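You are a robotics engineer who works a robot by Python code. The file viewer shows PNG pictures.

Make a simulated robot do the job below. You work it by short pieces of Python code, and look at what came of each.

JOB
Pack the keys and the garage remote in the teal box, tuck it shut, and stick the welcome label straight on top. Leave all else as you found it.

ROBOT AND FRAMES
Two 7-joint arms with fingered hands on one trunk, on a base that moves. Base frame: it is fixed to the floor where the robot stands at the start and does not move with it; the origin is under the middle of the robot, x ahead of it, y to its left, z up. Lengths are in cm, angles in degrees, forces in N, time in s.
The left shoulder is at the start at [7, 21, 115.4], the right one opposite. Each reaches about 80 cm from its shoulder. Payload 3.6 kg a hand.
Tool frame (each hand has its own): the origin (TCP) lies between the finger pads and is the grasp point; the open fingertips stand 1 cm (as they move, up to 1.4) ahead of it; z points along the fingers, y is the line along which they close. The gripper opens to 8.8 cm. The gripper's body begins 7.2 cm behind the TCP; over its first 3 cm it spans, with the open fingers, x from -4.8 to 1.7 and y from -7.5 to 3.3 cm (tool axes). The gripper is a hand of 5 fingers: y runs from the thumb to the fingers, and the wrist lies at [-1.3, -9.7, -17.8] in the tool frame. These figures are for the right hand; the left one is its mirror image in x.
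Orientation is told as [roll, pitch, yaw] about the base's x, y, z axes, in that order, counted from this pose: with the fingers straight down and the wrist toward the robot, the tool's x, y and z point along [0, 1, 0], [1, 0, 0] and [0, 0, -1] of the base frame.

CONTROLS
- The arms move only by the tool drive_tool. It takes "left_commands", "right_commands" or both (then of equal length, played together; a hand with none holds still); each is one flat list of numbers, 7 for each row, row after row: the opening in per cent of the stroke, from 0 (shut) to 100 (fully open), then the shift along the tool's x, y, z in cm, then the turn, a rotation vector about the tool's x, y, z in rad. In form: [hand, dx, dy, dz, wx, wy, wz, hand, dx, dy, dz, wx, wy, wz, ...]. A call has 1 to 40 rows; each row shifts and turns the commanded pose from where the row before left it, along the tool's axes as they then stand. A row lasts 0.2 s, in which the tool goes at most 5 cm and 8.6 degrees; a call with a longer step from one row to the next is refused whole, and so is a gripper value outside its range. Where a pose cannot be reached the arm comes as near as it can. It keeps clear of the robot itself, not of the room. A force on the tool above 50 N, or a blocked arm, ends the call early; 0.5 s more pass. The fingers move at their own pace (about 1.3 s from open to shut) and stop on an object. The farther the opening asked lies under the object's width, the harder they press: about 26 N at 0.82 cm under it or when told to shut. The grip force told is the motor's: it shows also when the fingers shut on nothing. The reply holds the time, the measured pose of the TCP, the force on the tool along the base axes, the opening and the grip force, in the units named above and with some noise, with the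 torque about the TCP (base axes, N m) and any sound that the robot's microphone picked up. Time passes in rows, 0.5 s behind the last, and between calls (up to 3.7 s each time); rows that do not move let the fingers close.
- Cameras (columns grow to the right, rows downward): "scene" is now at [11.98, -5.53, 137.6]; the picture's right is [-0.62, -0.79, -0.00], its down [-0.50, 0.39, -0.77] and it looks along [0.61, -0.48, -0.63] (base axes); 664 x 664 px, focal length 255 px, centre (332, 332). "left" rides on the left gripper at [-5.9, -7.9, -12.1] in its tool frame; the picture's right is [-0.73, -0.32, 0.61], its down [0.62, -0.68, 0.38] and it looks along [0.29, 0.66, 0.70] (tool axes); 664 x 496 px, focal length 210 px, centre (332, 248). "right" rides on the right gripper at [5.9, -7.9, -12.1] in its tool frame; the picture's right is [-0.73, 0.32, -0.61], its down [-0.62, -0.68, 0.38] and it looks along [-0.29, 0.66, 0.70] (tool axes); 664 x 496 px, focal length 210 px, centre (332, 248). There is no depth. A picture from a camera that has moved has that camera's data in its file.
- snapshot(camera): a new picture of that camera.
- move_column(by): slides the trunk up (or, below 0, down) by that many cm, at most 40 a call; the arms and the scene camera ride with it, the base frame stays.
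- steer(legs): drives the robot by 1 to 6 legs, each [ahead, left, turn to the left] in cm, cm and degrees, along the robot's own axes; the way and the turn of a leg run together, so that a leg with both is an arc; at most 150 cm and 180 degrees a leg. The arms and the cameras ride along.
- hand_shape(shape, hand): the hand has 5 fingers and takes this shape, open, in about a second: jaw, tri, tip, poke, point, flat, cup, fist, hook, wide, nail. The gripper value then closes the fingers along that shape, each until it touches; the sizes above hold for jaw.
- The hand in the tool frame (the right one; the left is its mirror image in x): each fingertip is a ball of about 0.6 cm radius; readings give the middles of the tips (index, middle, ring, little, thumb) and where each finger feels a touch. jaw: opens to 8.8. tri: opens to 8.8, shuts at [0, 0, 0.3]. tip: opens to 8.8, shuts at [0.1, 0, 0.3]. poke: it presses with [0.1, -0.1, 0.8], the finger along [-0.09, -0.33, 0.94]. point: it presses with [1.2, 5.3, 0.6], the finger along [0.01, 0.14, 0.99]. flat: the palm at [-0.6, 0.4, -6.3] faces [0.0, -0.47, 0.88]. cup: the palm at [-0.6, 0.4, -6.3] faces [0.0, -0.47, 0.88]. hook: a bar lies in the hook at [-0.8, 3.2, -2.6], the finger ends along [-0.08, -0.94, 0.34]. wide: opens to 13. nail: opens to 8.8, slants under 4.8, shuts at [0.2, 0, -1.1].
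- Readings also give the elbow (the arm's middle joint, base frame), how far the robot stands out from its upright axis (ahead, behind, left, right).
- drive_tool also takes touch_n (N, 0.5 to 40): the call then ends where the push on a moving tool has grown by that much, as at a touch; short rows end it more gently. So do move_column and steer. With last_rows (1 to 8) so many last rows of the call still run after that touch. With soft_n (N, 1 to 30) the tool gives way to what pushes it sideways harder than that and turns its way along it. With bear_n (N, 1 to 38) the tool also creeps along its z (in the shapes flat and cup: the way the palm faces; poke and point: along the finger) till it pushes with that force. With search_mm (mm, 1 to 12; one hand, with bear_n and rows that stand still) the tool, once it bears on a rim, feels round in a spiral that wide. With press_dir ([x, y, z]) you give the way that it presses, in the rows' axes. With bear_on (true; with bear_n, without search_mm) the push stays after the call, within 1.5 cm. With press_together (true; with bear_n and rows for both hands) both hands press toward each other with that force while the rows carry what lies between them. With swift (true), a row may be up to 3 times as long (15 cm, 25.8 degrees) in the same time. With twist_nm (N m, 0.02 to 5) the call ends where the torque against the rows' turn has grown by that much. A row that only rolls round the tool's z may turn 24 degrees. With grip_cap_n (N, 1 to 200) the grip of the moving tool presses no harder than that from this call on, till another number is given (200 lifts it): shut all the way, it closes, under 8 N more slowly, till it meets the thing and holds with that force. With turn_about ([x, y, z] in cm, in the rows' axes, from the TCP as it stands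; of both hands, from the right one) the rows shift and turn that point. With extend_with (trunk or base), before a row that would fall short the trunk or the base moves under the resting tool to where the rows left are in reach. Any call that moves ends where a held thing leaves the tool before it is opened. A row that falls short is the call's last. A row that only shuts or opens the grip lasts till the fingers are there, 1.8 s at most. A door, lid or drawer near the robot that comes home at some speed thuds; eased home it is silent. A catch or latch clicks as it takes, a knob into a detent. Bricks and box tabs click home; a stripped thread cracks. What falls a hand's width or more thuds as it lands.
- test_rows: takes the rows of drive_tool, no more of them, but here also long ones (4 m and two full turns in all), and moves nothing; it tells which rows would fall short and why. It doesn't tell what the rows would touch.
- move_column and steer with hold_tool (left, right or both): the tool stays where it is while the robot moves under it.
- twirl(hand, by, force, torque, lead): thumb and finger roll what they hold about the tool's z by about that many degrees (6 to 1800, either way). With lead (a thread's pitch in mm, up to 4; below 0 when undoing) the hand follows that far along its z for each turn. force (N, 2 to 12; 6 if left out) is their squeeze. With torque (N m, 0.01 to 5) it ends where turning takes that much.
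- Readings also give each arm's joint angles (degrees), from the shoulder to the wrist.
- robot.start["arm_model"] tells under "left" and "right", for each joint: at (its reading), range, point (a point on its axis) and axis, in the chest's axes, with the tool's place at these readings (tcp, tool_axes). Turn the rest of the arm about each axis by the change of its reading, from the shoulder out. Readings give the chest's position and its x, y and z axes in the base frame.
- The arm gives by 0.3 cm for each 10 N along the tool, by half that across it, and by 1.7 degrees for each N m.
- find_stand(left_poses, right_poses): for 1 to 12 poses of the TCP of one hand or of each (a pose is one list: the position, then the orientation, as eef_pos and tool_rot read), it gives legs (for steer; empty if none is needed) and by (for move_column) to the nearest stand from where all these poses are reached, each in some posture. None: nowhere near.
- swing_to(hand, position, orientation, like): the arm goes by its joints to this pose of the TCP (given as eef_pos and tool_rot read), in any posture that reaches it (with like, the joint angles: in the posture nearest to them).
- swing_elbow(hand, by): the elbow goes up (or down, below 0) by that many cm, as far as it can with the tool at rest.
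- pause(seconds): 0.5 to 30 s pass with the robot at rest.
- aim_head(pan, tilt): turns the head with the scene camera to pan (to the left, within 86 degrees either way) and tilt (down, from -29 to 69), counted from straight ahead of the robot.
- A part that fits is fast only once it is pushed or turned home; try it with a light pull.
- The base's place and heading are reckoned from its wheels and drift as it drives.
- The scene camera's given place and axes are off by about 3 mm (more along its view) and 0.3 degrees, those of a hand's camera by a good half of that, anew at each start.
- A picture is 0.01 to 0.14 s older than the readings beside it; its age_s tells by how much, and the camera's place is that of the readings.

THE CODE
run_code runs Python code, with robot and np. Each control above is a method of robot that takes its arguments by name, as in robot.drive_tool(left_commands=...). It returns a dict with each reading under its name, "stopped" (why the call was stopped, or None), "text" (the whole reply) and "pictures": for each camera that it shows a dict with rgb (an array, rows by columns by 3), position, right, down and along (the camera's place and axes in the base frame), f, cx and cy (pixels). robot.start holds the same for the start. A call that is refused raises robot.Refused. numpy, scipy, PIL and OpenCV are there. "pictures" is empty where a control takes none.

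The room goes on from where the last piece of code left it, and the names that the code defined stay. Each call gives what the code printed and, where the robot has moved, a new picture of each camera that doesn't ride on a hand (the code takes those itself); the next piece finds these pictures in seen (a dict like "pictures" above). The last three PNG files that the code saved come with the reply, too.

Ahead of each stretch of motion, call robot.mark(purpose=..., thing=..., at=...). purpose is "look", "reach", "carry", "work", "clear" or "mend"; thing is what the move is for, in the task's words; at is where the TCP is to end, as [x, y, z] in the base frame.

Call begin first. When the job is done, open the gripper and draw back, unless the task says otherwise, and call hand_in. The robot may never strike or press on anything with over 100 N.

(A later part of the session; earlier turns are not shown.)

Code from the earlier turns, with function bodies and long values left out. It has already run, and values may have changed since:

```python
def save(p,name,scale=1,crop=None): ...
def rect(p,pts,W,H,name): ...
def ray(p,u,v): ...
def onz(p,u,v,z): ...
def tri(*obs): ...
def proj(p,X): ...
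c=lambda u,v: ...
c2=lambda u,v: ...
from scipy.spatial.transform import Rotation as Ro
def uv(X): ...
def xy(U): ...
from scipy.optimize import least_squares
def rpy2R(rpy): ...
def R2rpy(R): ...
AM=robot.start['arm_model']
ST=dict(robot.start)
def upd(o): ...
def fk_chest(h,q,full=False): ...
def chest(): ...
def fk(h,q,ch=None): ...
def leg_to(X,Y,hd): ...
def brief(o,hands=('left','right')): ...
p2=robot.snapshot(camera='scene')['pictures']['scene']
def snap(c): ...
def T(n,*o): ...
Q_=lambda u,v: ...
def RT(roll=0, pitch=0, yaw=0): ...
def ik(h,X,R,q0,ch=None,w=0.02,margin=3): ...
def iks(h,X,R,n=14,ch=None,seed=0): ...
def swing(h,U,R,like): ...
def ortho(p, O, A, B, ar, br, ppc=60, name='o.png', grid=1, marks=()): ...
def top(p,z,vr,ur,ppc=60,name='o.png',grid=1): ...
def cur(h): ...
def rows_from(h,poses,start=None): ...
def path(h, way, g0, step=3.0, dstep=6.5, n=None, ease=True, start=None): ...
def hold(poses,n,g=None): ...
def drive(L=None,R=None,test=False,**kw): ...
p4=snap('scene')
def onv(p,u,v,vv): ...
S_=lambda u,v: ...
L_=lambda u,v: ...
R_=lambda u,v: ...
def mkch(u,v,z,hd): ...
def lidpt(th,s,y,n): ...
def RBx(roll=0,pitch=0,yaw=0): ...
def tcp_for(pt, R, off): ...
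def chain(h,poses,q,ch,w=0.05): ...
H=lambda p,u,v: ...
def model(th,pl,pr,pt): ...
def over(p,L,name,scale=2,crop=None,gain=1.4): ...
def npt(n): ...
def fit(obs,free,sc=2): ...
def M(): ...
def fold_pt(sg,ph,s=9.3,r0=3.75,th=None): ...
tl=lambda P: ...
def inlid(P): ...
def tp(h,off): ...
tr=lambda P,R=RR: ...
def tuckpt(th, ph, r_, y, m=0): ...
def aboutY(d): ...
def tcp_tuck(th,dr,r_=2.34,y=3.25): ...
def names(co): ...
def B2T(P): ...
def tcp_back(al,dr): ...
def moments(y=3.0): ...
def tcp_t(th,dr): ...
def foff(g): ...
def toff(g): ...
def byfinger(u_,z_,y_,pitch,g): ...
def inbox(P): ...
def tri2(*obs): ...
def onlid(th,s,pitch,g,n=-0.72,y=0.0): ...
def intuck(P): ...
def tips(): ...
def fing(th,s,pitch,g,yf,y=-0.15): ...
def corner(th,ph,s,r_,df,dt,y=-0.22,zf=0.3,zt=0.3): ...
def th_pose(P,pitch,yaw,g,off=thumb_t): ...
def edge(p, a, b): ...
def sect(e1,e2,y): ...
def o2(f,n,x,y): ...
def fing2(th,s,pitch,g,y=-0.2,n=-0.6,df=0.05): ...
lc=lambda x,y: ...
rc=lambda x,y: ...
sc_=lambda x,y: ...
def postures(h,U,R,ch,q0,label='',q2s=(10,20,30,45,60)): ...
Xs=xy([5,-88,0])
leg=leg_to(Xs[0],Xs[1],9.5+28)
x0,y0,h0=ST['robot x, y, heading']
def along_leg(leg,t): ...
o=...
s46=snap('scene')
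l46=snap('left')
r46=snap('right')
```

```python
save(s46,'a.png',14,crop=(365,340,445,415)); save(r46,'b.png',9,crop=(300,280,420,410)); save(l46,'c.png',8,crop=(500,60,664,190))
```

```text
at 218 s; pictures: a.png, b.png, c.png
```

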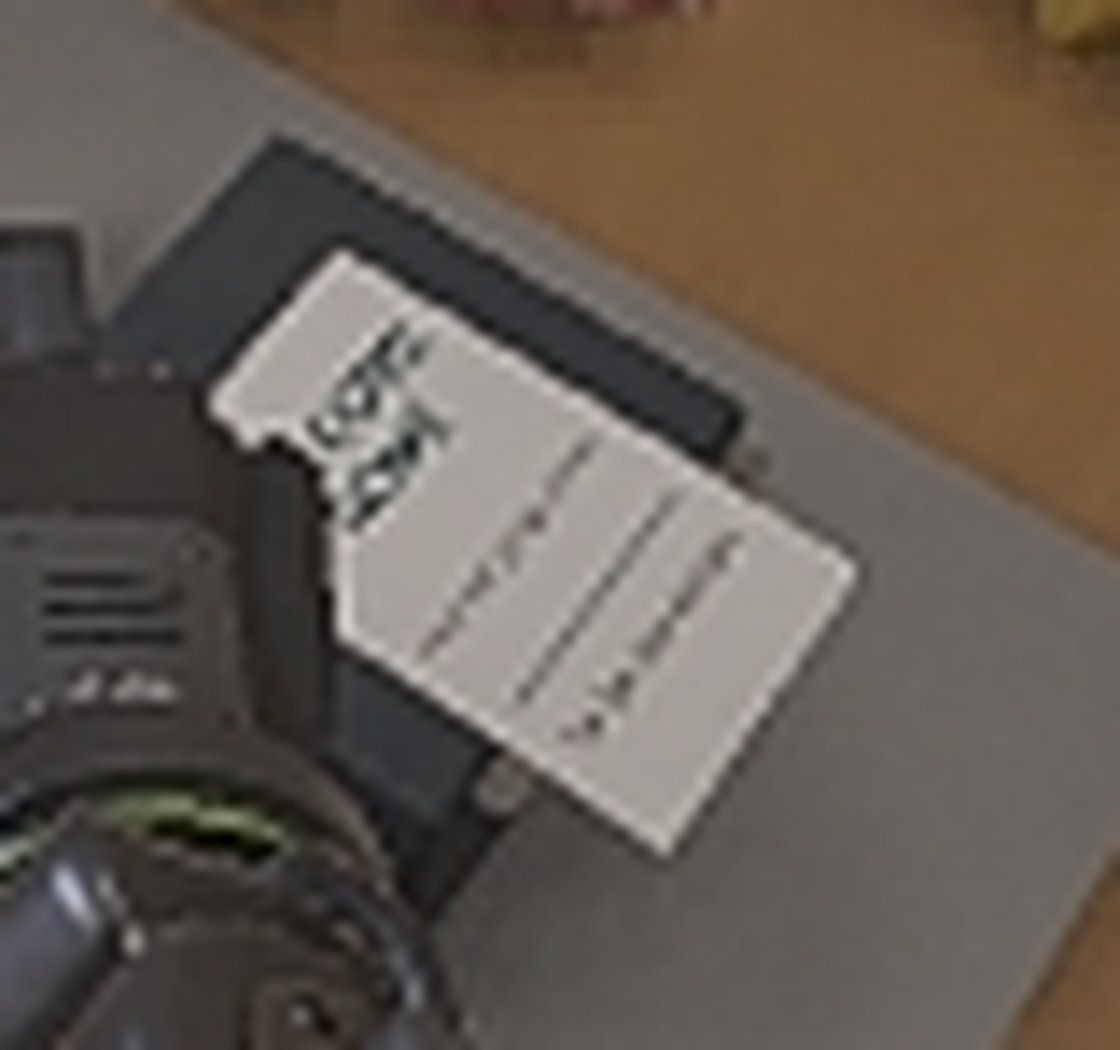

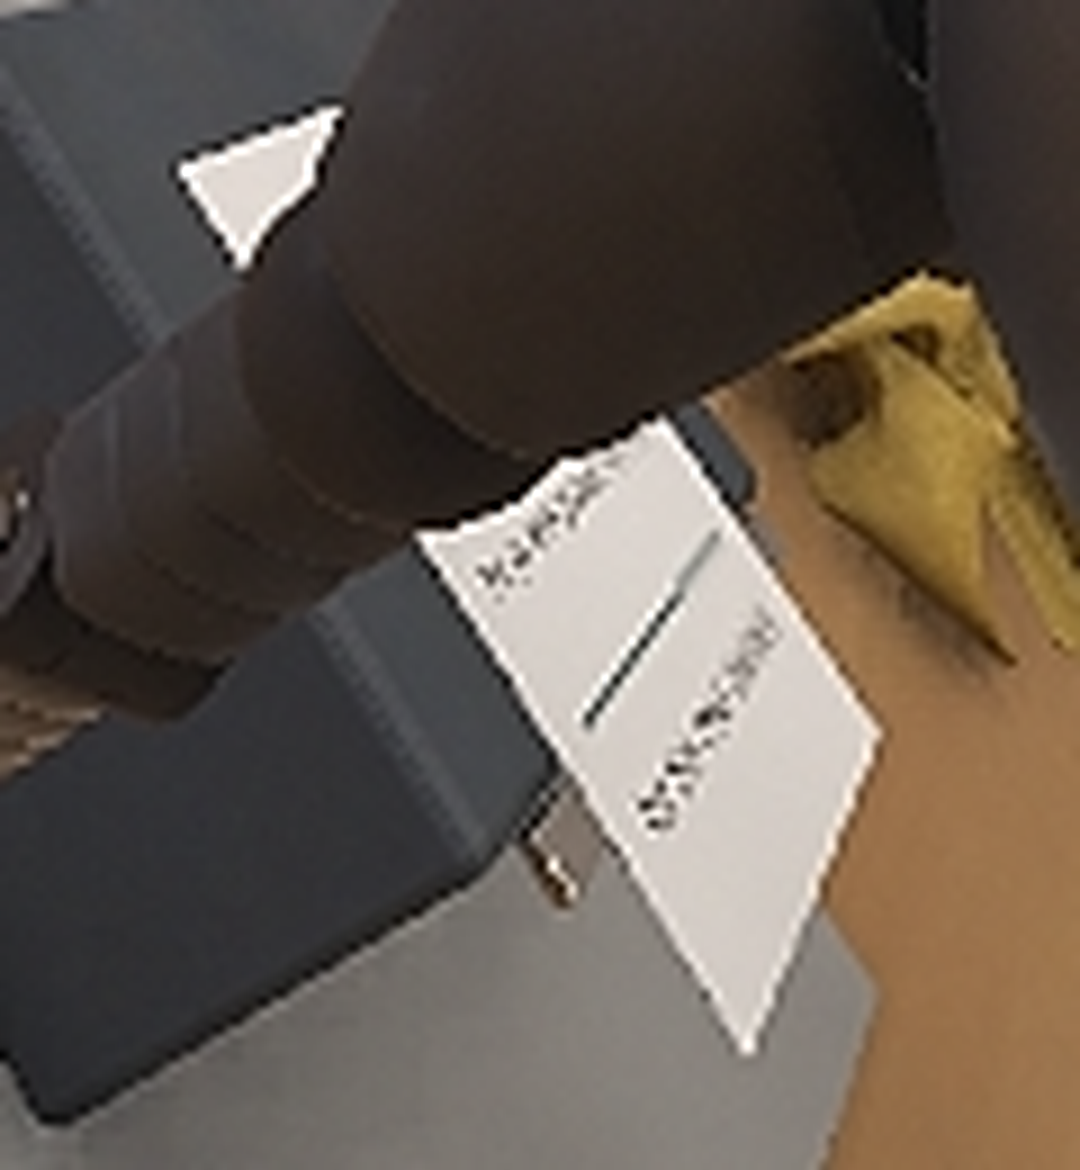

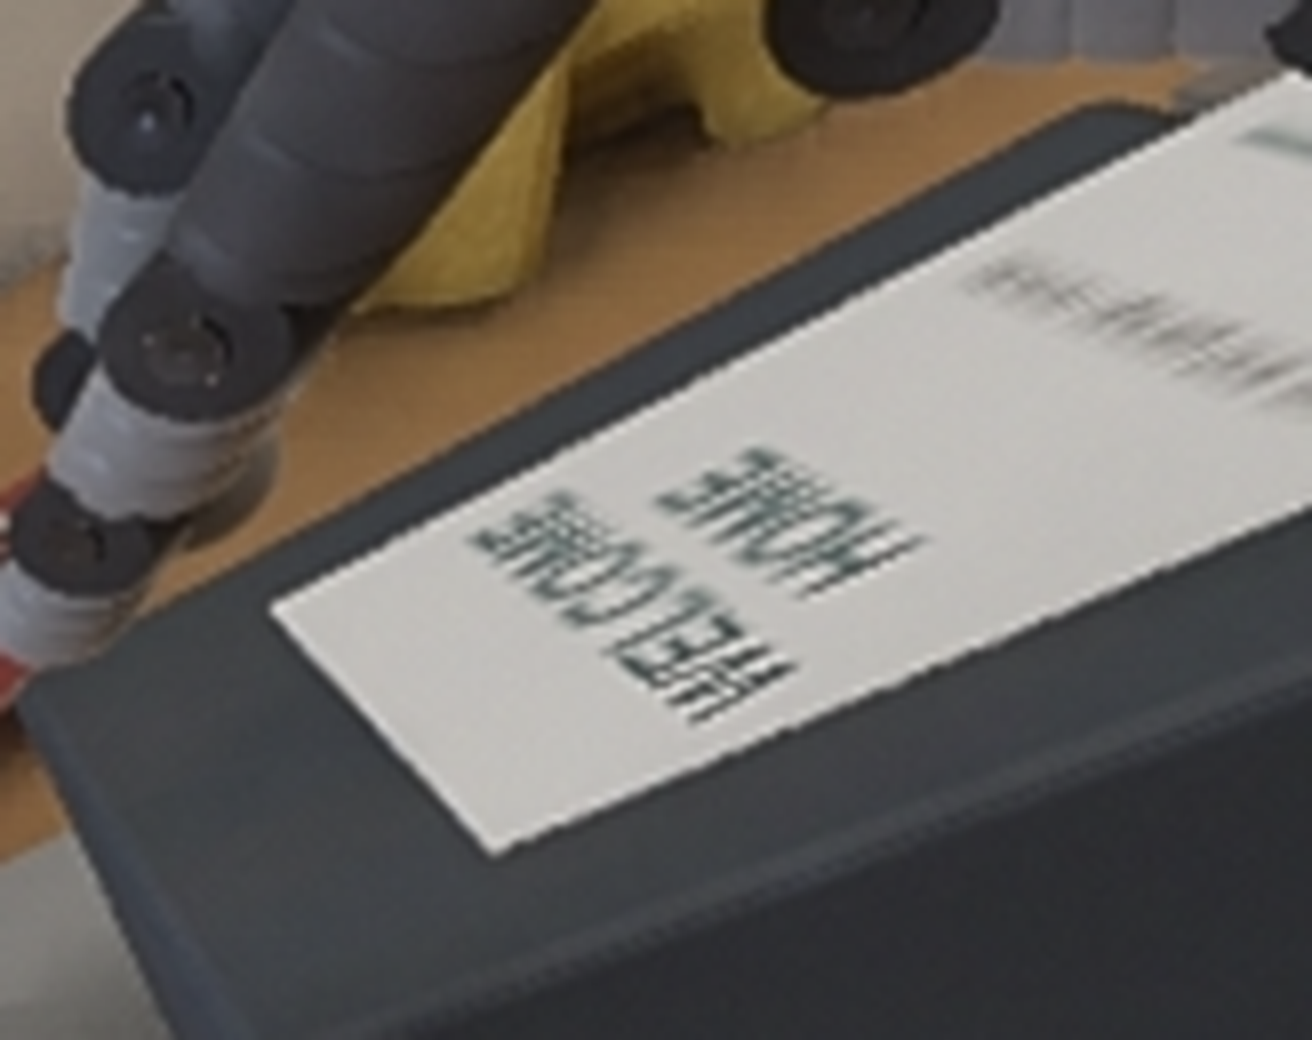

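```python
S_=lambda x,y:(s46,365+x/14,340+y/14); R_=lambda x,y:(r46,300+x/9,280+y/9); L_=lambda x,y:(l46,500+x/8,60+y/8)
cs={}
for n,ob in [('free near',[S_(667,860),R_(749,1062)]),('free far',[S_(862,570),R_(882,735)]),('top near',[R_(176,168),L_(494,858)]),('top far',[S_(340,245),L_(266,608)])]:
    P,e=tri2(*ob); cs[n]=P; print(n,P,round(e,2),[uv(onz(*o_,87.95)).round(2).tolist() for o_ in ob])
print('bar',tri2(S_(500,818),R_(565,905)))
for n,ob in [('mat corner',(s46,627/2,750/2)),('mat corner2',(s46,908/2,772/2)),('table back right',(s46,1024/2,672/2)),('table right edge',(s46,910/2,910/2))]: print(n,uv(onz(*ob,80.3)))
```

```text
free near [ 52.86 -71.86  87.93] 0.04 [[52.82, -71.9, 87.95], [52.88, -71.83, 87.95]]
free far [ 60.55 -71.57  87.99] 0.02 [[60.57, -71.59, 87.95], [60.65, -71.58, 87.95]]
top near [ 52.06 -60.34  88.35] 0.03 [[52.64, -60.21, 87.95], [52.67, -60.43, 87.95]]
top far [ 60.21 -60.13  88.22] 0.03 [[60.44, -60.03, 87.95], [60.7, -60.2, 87.95]]
bar (array([ 51.54, -69.3 ,  87.91]), np.float64(0.04854815628112106))
mat corner [ 45.14 -44.32  80.3 ]
mat corner2 [ 70.09 -77.67  80.3 ]
table back right [102.56 -84.15  80.3 ]
table right edge [ 51.89 -86.04  80.3 ]
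at 218 s; pictures: none, as the robot has not moved
```

```python
YL=91.7; dl=np.array([np.cos(np.radians(YL)),np.sin(np.radians(YL)),0]); E0=np.array([56.7,-71.72,87.97])
Rg=RT(0,-70,YL); Ug=tcp_for(E0+1.1*dl+[0,0,0.08],Rg,[0,0,0.3]); print(Ug)
way=[(np.array([50.5,-70.5,94.5]),RT(0,-42,60),75),(np.array([55.7,-76.5,91.8]),RT(0,-61,84),55),(Ug-4.5*dl+[0,0,0.5],Rg,45)]
Rr=path('right',way,100,step=2.5,dstep=6)
q=ST['right_joint angles']
for P in Rr:
    q,e1,e2=ik('right',xy(P[0]),P[1],q); w_=lambda o_:(P[0]+uv(P[1]@np.array(o_))).round(0).tolist()
    print(q.round(0),round(e1,2),round(e2,1),'thumb',w_(toff(P[2])),'cam',w_([5.9,-7.9,-12.1]),'wrist',w_([-1.3,-9.7,-17.8]))
print(drive(R=Rr+path('right',[(Ug,Rg,45)],45,start=Rr[-1][:2]),test=True)['text'])
```

```text
[ 56.68 -70.9   88.15]
[ 22.  24. -63. 122. -23. -74.  61.] 0.0 0.0 thumb [42.0, -65.0, 91.0] cam [32.0, -66.0, 101.0] wrist [34.0, -74.0, 105.0]
[ 21.  30. -62. 125. -23. -67.  62.] 0.0 0.0 thumb [44.0, -67.0, 92.0] cam [33.0, -69.0, 101.0] wrist [35.0, -77.0, 105.0]
[ 20.  38. -61. 127. -23. -58.  65.] 0.0 0.0 thumb [45.0, -69.0, 92.0] cam [35.0, -72.0, 100.0] wrist [37.0, -81.0, 104.0]
[ 18.  45. -59. 127. -26. -47.  69.] 0.0 0.0 thumb [47.0, -71.0, 92.0] cam [36.0, -75.0, 100.0] wrist [39.0, -84.0, 103.0]
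[ 15.  50. -56. 126. -30. -36.  74.] 0.0 0.0 thumb [48.0, -72.0, 92.0] cam [38.0, -78.0, 99.0] wrist [41.0, -86.0, 102.0]
[  9.  53. -49. 124. -37. -24.  81.] 0.0 0.0 thumb [50.0, -73.0, 92.0] cam [39.0, -81.0, 98.0] wrist [43.0, -89.0, 101.0]
[ -1.  50. -35. 119. -43.  -8.  83.] 0.0 0.0 thumb [51.0, -75.0, 91.0] cam [41.0, -83.0, 97.0] wrist [45.0, -91.0, 99.0]
[ -8.  45. -23. 114. -42.   8.  79.] 0.0 0.0 thumb [52.0, -76.0, 91.0] cam [43.0, -86.0, 96.0] wrist [48.0, -93.0, 98.0]
[ -9.  41. -16. 107. -38.  22.  74.] 0.0 0.0 thumb [54.0, -77.0, 90.0] cam [45.0, -88.0, 94.0] wrist [50.0, -95.0, 96.0]
[ -7.  38. -14. 100. -35.  34.  70.] 0.0 0.0 thumb [55.0, -78.0, 90.0] cam [46.0, -89.0, 93.0] wrist [52.0, -96.0, 94.0]
[ -4.  36. -14.  92. -33.  45.  67.] 0.0 0.0 thumb [56.0, -78.0, 89.0] cam [48.0, -90.0, 91.0] wrist [55.0, -97.0, 92.0]
[  1.  33. -14.  82. -32.  56.  64.] 0.0 0.0 thumb [56.0, -77.0, 88.0] cam [50.0, -90.0, 89.0] wrist [57.0, -97.0, 89.0]
[  6.  30. -16.  71. -31.  65.  61.] 0.0 0.0 thumb [57.0, -77.0, 87.0] cam [51.0, -90.0, 86.0] wrist [58.0, -96.0, 87.0]
[  8.  28. -16.  66. -30.  69.  60.] 0.0 0.0 thumb [57.0, -76.0, 86.0] cam [51.0, -90.0, 85.0] wrist [59.0, -95.0, 86.0]
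every row is in reach
right fingertips at the last pose, as now bent (base frame): [[66.5, -58.9, 92.8], [67.8, -58.5, 92.8], [70.5, -64.6, 89.2], [71.5, -65.1, 89.3], [67.8, -62.2, 83.4]]
at 218 s; pictures: scene
```

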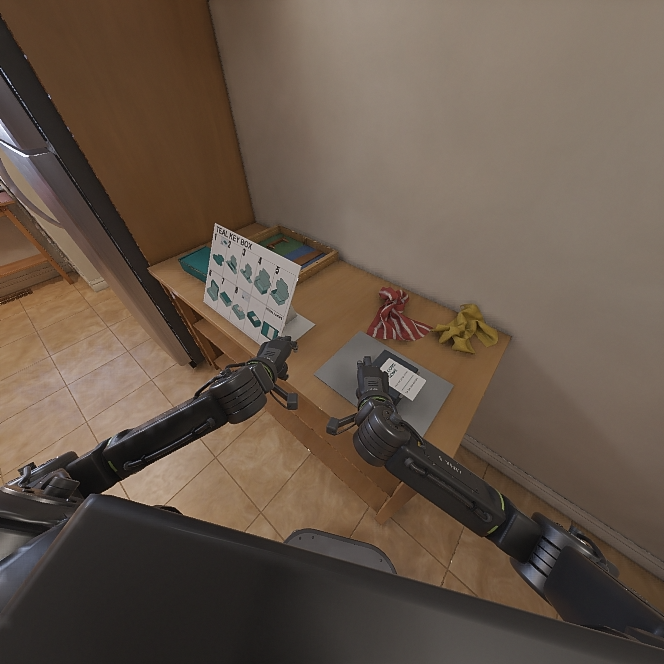

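```python
robot.mark(purpose='reach',thing='welcome label',at=xy(Ug).tolist())
o=drive(R=Rr); brief(o,['right']); print(o['right_fingertips'])
r47=snap('right'); s47=snap('scene')
save(r47,'a.png',2); save(s47,'b.png',10,crop=(355,335,475,445)); save(r47,'c.png',8,crop=(230,200,400,340))
```

```text
stopped: None | clock 221.0 | base [20.4, -83.52, 39.6] chest [20.59, -83.07, 124.91]
right uv [ 56.92 -75.22  88.54] rot [-0.1, -70.0, 101.3] F [0.1, -0.4, -0.7] T [-0.02, 0.01, 0.0] gap 3.9 gf 0.1 q [7.4, 23.9, -10.0, 66.2, -37.9, 71.2, 63.0] elb [  34.67 -107.49   97.13]
  >> right joints allow a turn about the tool's z of: [280.0, -220.0]
[[0.73, 2.49, 0.26], [-0.86, 2.58, 0.35], [-2.08, -0.57, -4.74], [-3.08, -0.71, -5.26], [0.04, -2.64, 0.24]]
at 221 s; pictures: scene, a.png, b.png, c.png
```

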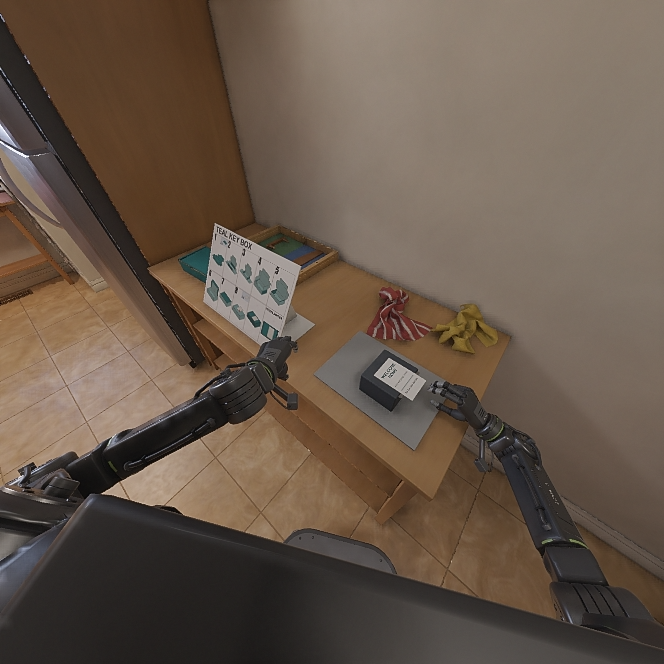

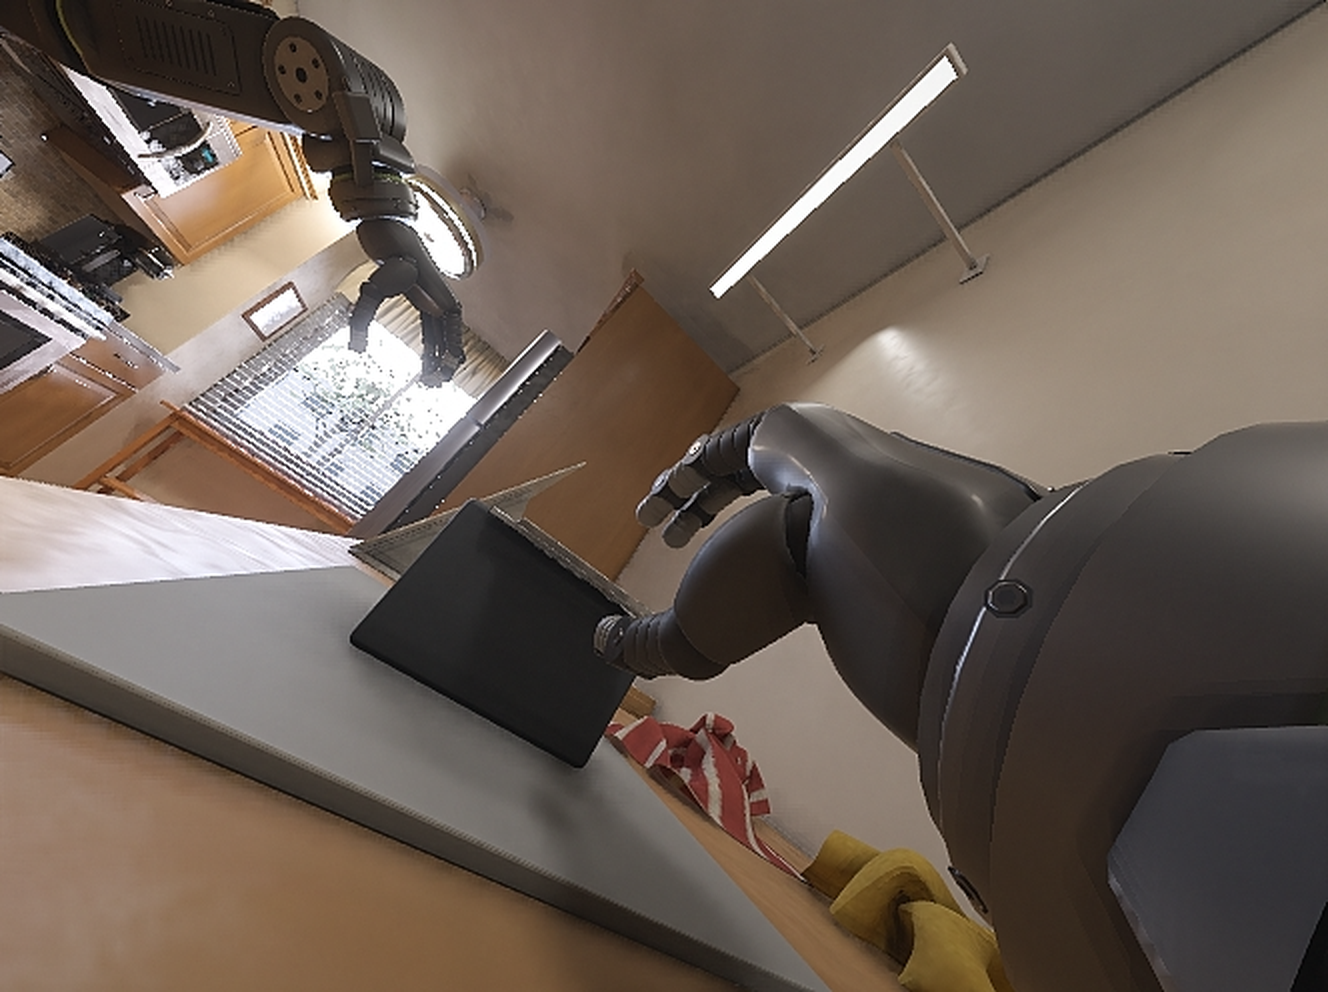

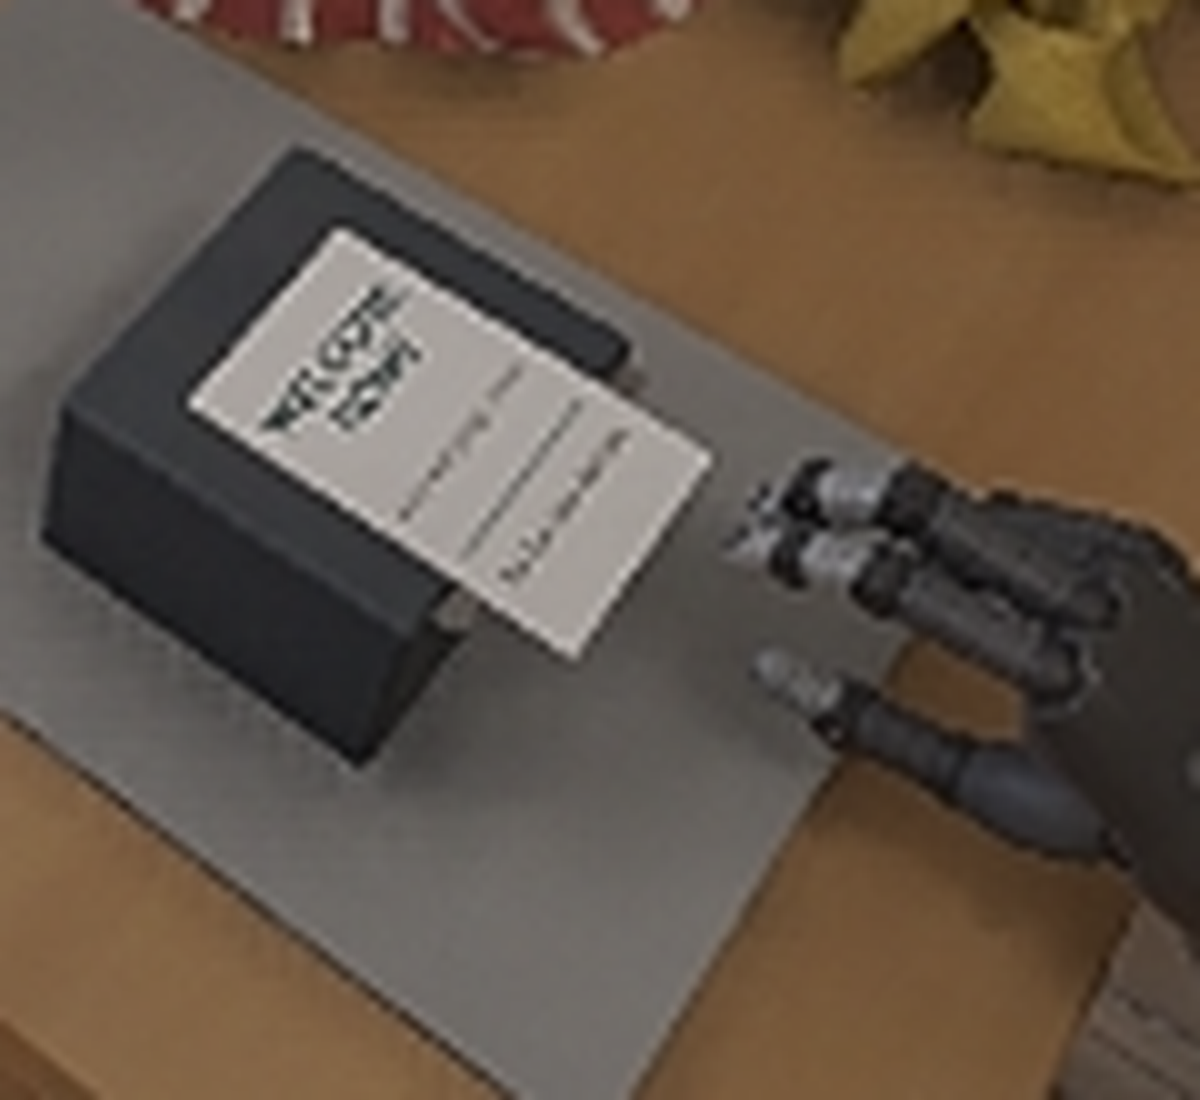

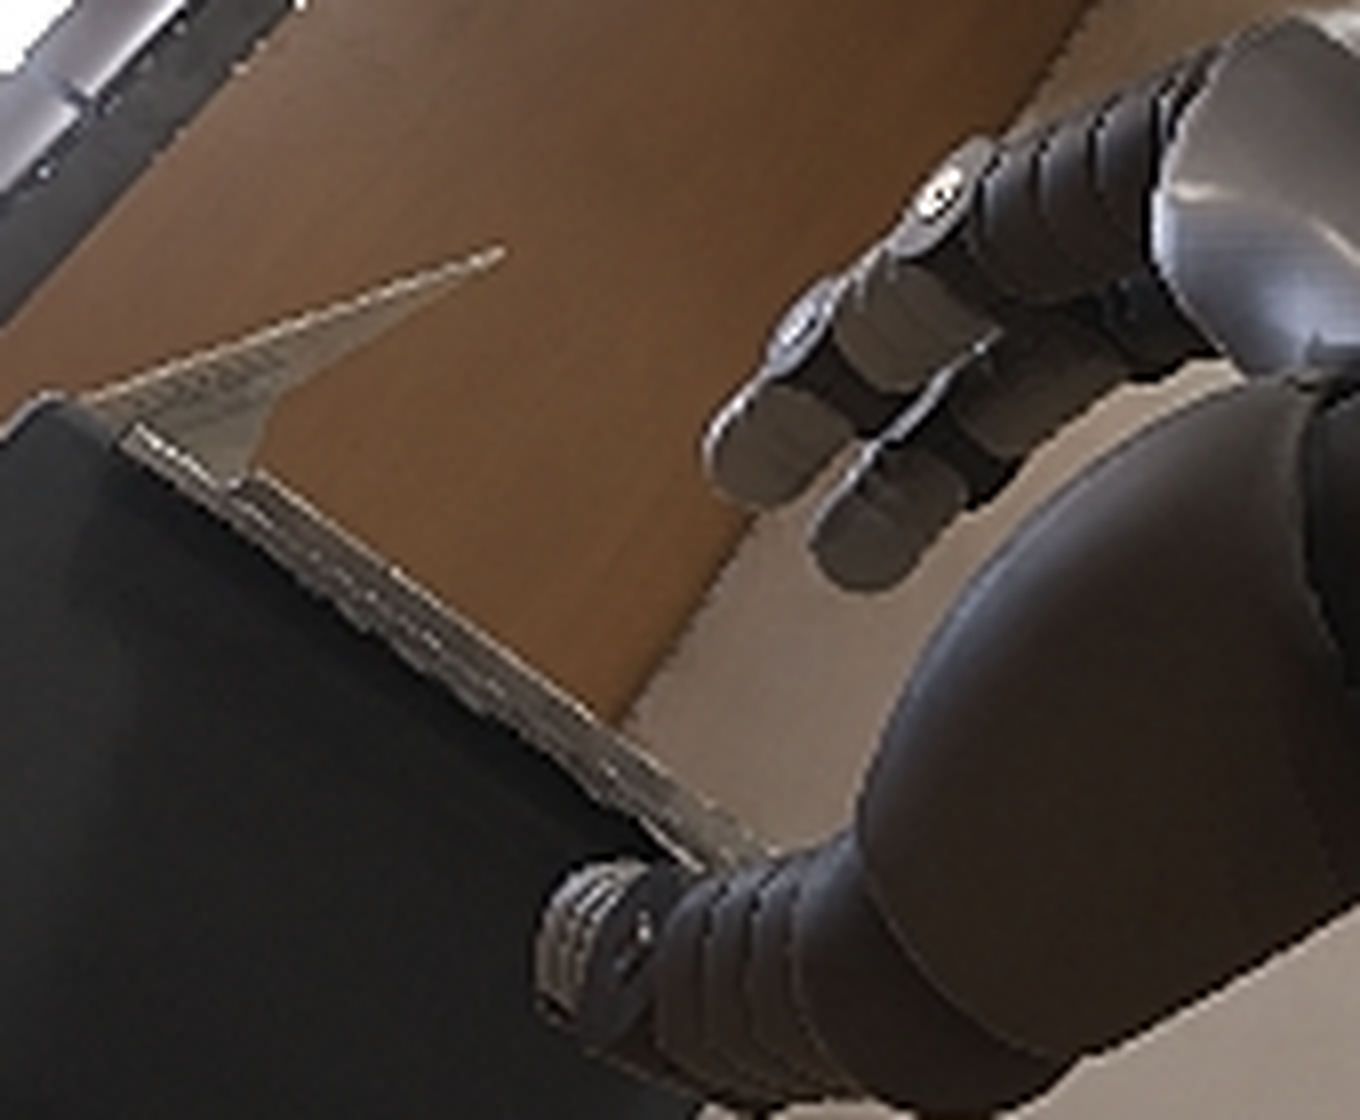

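```python
P,e=tri2((r47,262.25,258.75),(s47,355+576/10,335+662/10),R_(749,1062)); print(P,e, proj(r47,xy(cs['free near'])))
for n,a in [('tn',(187,402)),('tf',(340,224)),('fn',(576,662)),('ff',(716,457))]: print(n,uv(onz(s47,355+a[0]/10,335+a[1]/10,87.97)))
if np.linalg.norm(P-cs['free near'])<0.3:
    Rr=path('right',[(Ug-1.2*dl,Rg,40),(Ug,Rg,28)],45,step=1.2)
    Rr+=[(Ug,Rg,12),(Ug,Rg,0),(Ug,Rg,0),(Ug,Rg,0)]
    o=drive(R=Rr,grip_cap_n=10); brief(o,['right']); print(o['right_fingertips'])
    r48=snap('right'); s48=snap('scene'); l48=snap('left')
    save(s48,'a.png',10,crop=(355,335,475,445)); save(r48,'b.png',6,crop=(200,170,420,350))
```

```text
[ 52.44 -71.81  88.31] 0.2517311229128515 [265.65 266.71]
tn [ 52.65 -60.27  87.97]
tf [ 60.44 -60.    87.97]
fn [ 52.9  -71.9   87.97]
ff [ 60.6  -71.64  87.97]
at 221 s; pictures: none, as the robot has not moved
```

```python
r47b=snap('right'); print(r47.get('age_s'),r47b.get('age_s'),uv(np.array(r47['position'])),uv(np.array(r47b['position'])))
Ls=[[cs['free near'],cs['free far']],[cs['free near'],np.array([52.65,-60.27,87.97])],[cs['free far'],np.array([60.44,-60,87.97])]]
for t_ in ST['right_fingertips']:
    c_=tp('right',t_); Ls.append([c_+[0,0,0.1],c_-[0,0,0.1]]); Ls.append([c_+[0.1,0,0],c_-[0.1,0,0]])
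over(r47b,Ls,'a.png',scale=7,crop=(165,220,365,395),gain=2)
over(s47,Ls,'b.png',scale=10,crop=(355,335,475,445))
```

```text
0.02 0.02 [ 51.42 -89.58  85.4 ] [ 51.42 -89.58  85.4 ]
at 221 s; pictures: a.png, b.png
```

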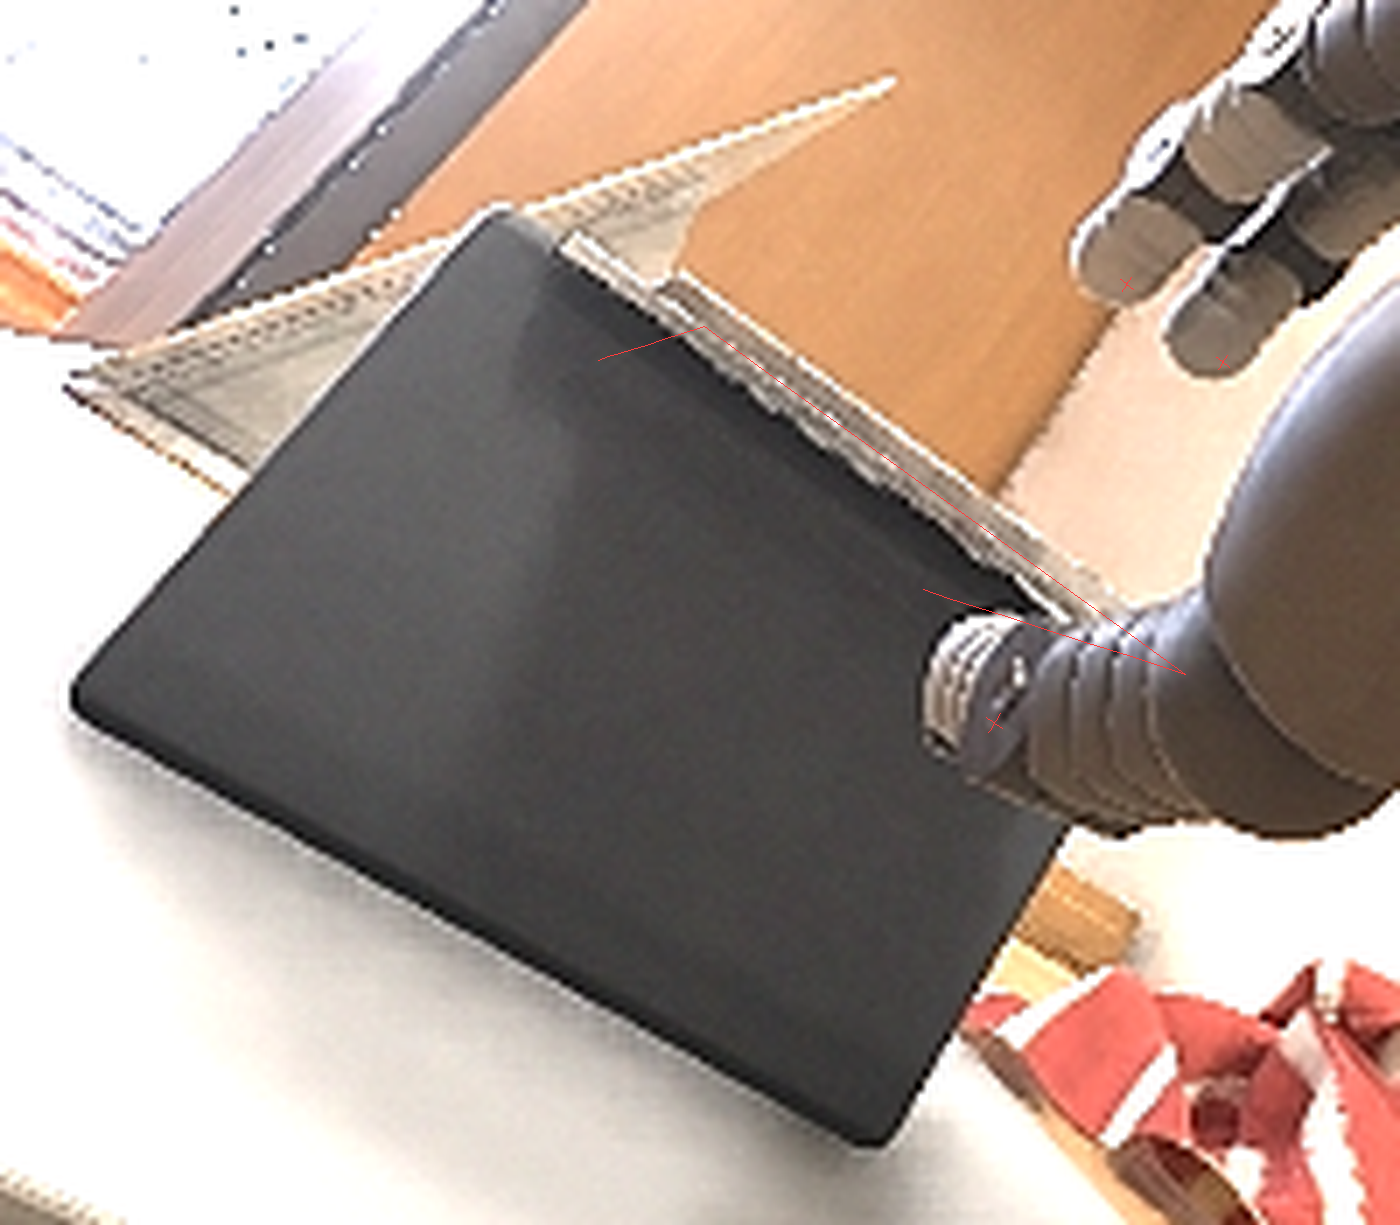

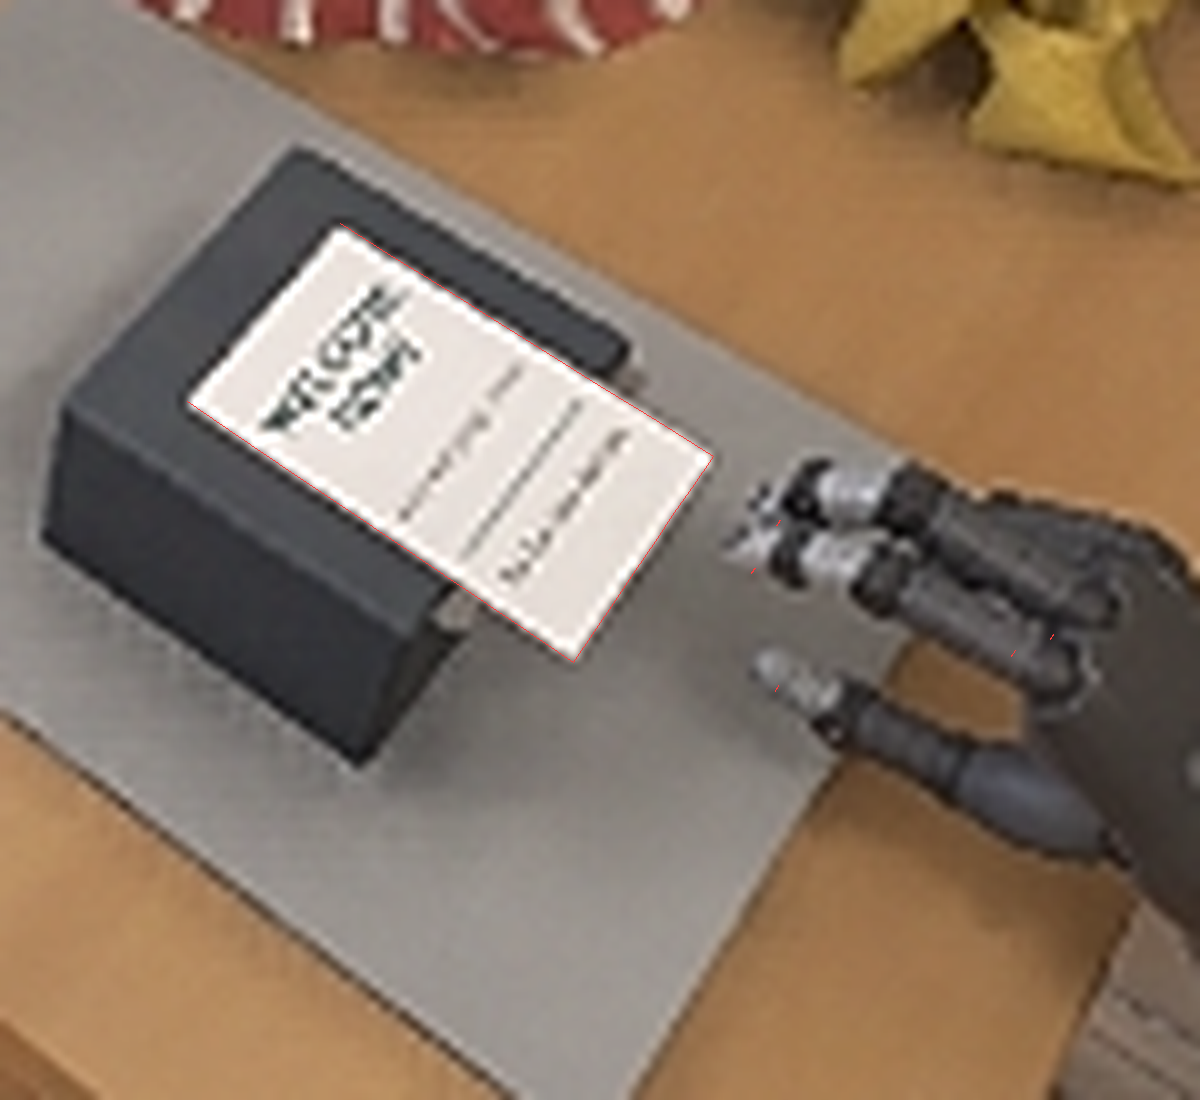

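```python
P,e=tri2((r47,262.25+0.7,258.75+3.7),(s47,355+57.6+0.7,335+66.2+1.9)); print(P,e)
cc={n:uv(onz(s47,355+a[0]/10+0.7,335+a[1]/10+1.9,P[2])) for n,a in [('tn',(187,402)),('tf',(340,224)),('fn',(576,662)),('ff',(716,457))]}
print(cc)
E0=(cc['fn']+cc['ff'])/2; d_=(cc['tn']+cc['tf'])/2-E0; YL=np.degrees(np.arctan2(d_[1],d_[0])); dl=d_/np.linalg.norm(d_); print(E0,YL,np.linalg.norm(d_))
Rg=RT(0,-70,YL); Ug=tcp_for(E0+1.15*dl+[0,0,0.08],Rg,[0,0,0.3]); print(Ug)
if abs(P[2]-88.1)<0.5:
    robot.mark(purpose='reach',thing='welcome label',at=xy(Ug).tolist())
    Rr=path('right',[(Ug-1.2*dl,Rg,40),(Ug,Rg,28)],45,step=1.2)
    Rr+=[(Ug,Rg,12),(Ug,Rg,0),(Ug,Rg,0),(Ug,Rg,0)]
    o=drive(R=Rr,grip_cap_n=10); brief(o,['right']); print(o['right_fingertips'])
    r48=snap('right'); s48=snap('scene'); l48=snap('left')
    save(s48,'a.png',10,crop=(355,335,475,445)); save(r48,'b.png',6,crop=(200,170,420,350))
```

```text
[ 52.48 -72.3   88.03] 0.03134006160356357
{'tn': array([ 52.25, -60.78,  88.03]), 'tf': array([ 59.97, -60.53,  88.03]), 'fn': array([ 52.52, -72.3 ,  88.03]), 'ff': array([ 60.15, -72.06,  88.03])}
[ 56.34 -72.18  88.03] 91.1261500838221 11.527133620231636
[ 56.32 -71.31  88.21]
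stopped: None | clock 225.0 | base [20.4, -83.52, 39.6] chest [20.56, -83.06, 124.91]
right uv [ 56.19 -71.52  88.36] rot [0.2, -69.9, 100.5] F [0.0, 0.3, 2.1] T [0.04, 0.08, -0.01] gap 0.02 gf 9.7 q [9.1, 20.3, -12.4, 65.9, -39.5, 67.3, 61.7] elb [  34.53 -105.21   97.08]
  >> left_mean force: [0.16, -0.09, -0.21]
  >> right_mean force: [-0.05, -0.01, 1.21]
  >> right_touch: [[0.67, 0.03, 0.48], [-0.54, 0.01, 0.55], -, -, [0.03, -0.32, -0.07]]
  >> right joints allow a turn about the tool's z of: [280.0, -220.0]
[[0.71, 0.3, 0.41], [-0.69, 0.38, 0.32], [-2.13, -0.54, -5.07], [-2.98, -0.66, -5.56], [-0.02, -0.67, 0.22]]
at 225 s; pictures: scene, a.png, b.png
```

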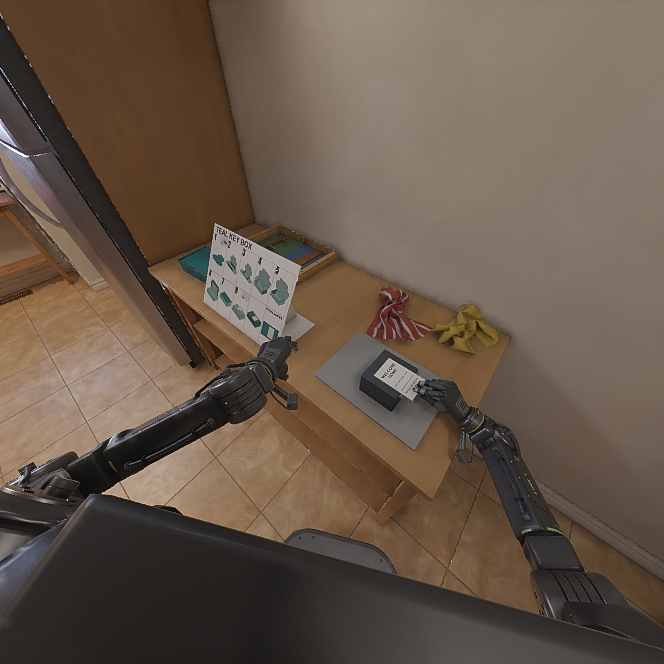

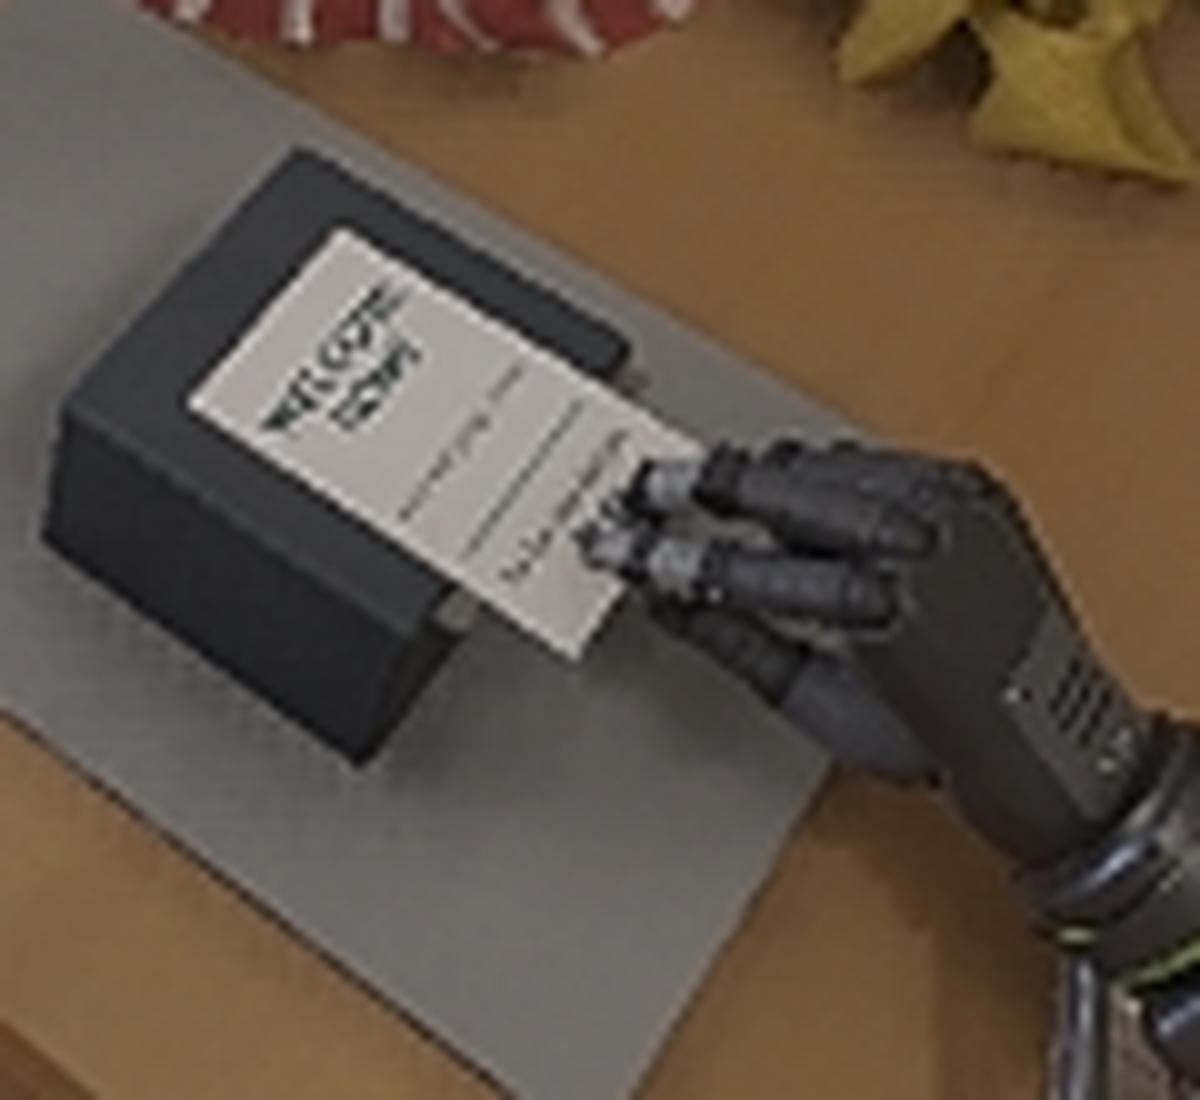

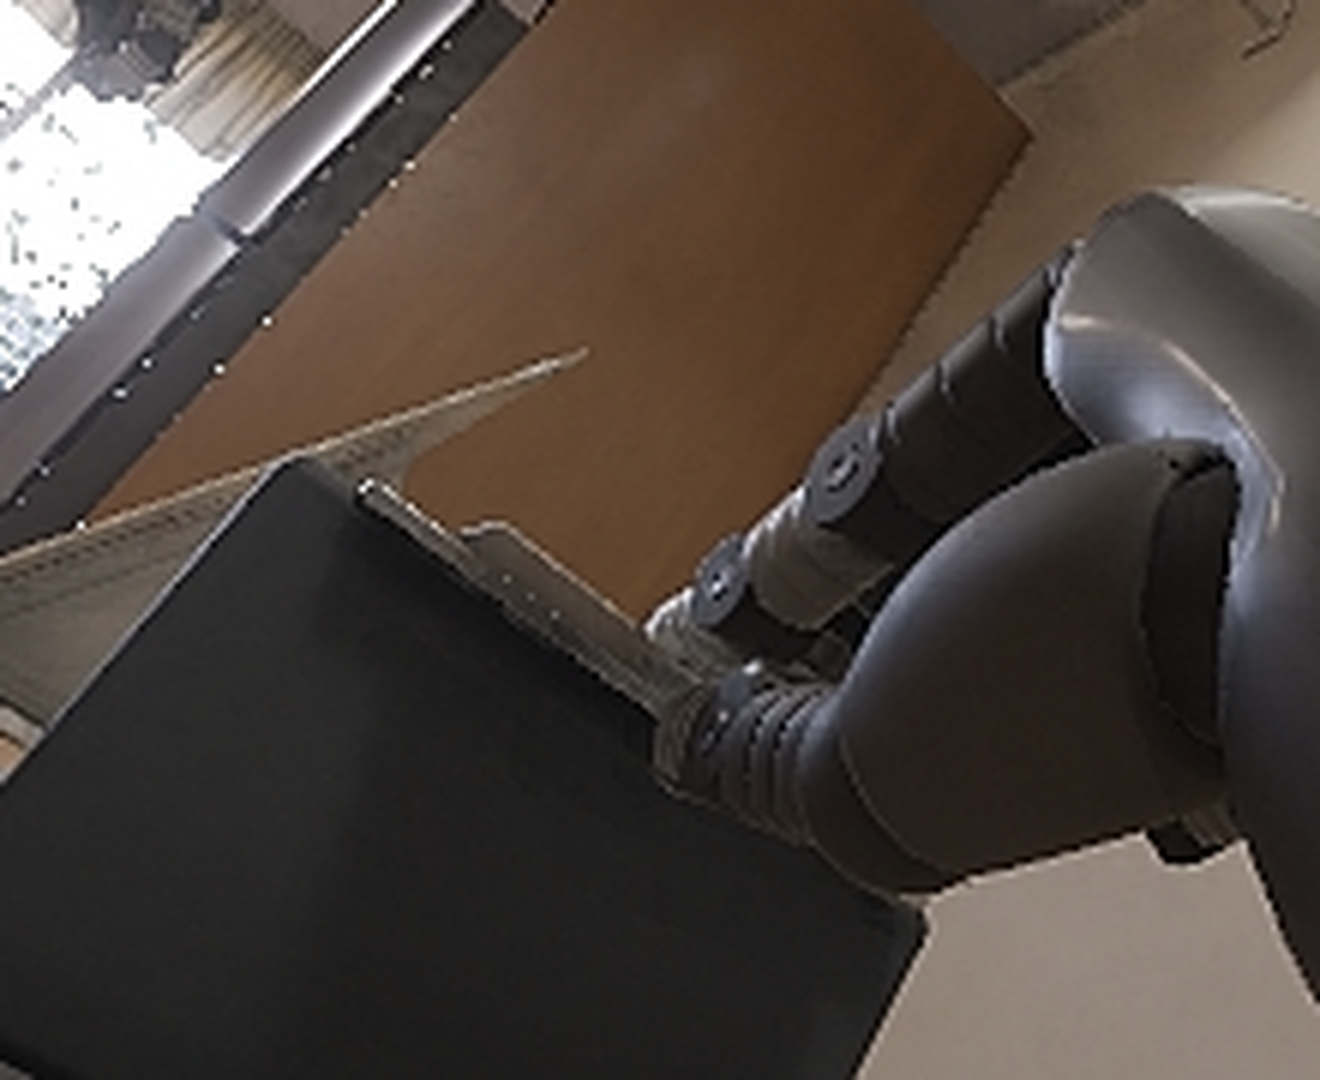

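```python
Ua,Ra=cur('right')
way=[(Ua-0.5*dl+[0,0,1.0],Ra,0),(Ua-1.5*dl+[0,0,4.0],Ra,0),(Ua-2.5*dl+[0,0,9.0],Ra,0)]
Rr=path('right',way,0,step=0.9)
robot.mark(purpose='carry',thing='welcome label',at=xy(Rr[-1][0]).tolist())
o=drive(R=Rr,touch_n=10); brief(o,['right']); print(o['right_fingertips'])
r49=snap('right'); s49=snap('scene'); l49=snap('left')
save(s49,'a.png',9,crop=(355,315,495,445)); save(r49,'b.png',2); save(l49,'c.png',2)
```

```text
stopped: None | clock 229.9 | base [20.4, -83.52, 39.6] chest [20.6, -83.07, 124.87]
right uv [ 56.17 -74.15  97.37] rot [0.1, -69.8, 100.6] F [-0.3, -0.7, -0.1] T [-0.02, -0.01, 0.03] gap 0.02 gf 10.0 q [2.4, 29.2, -8.6, 89.7, -39.0, 56.2, 75.7] elb [  33.86 -110.79   98.05]
  >> right_touch: [[0.66, -0.16, 0.24], [-0.84, -0.01, 0.14], -, -, [0.12, -0.19, 0.16]]
  >> right joints allow a turn about the tool's z of: [210.0, -240.0]
[[0.62, 0.23, 0.3], [-0.69, 0.38, 0.32], [-2.1, -0.35, -5.46], [-3.11, -0.52, -5.95], [0.0, -0.55, 0.12]]
at 230 s; pictures: scene, a.png, b.png, c.png
```

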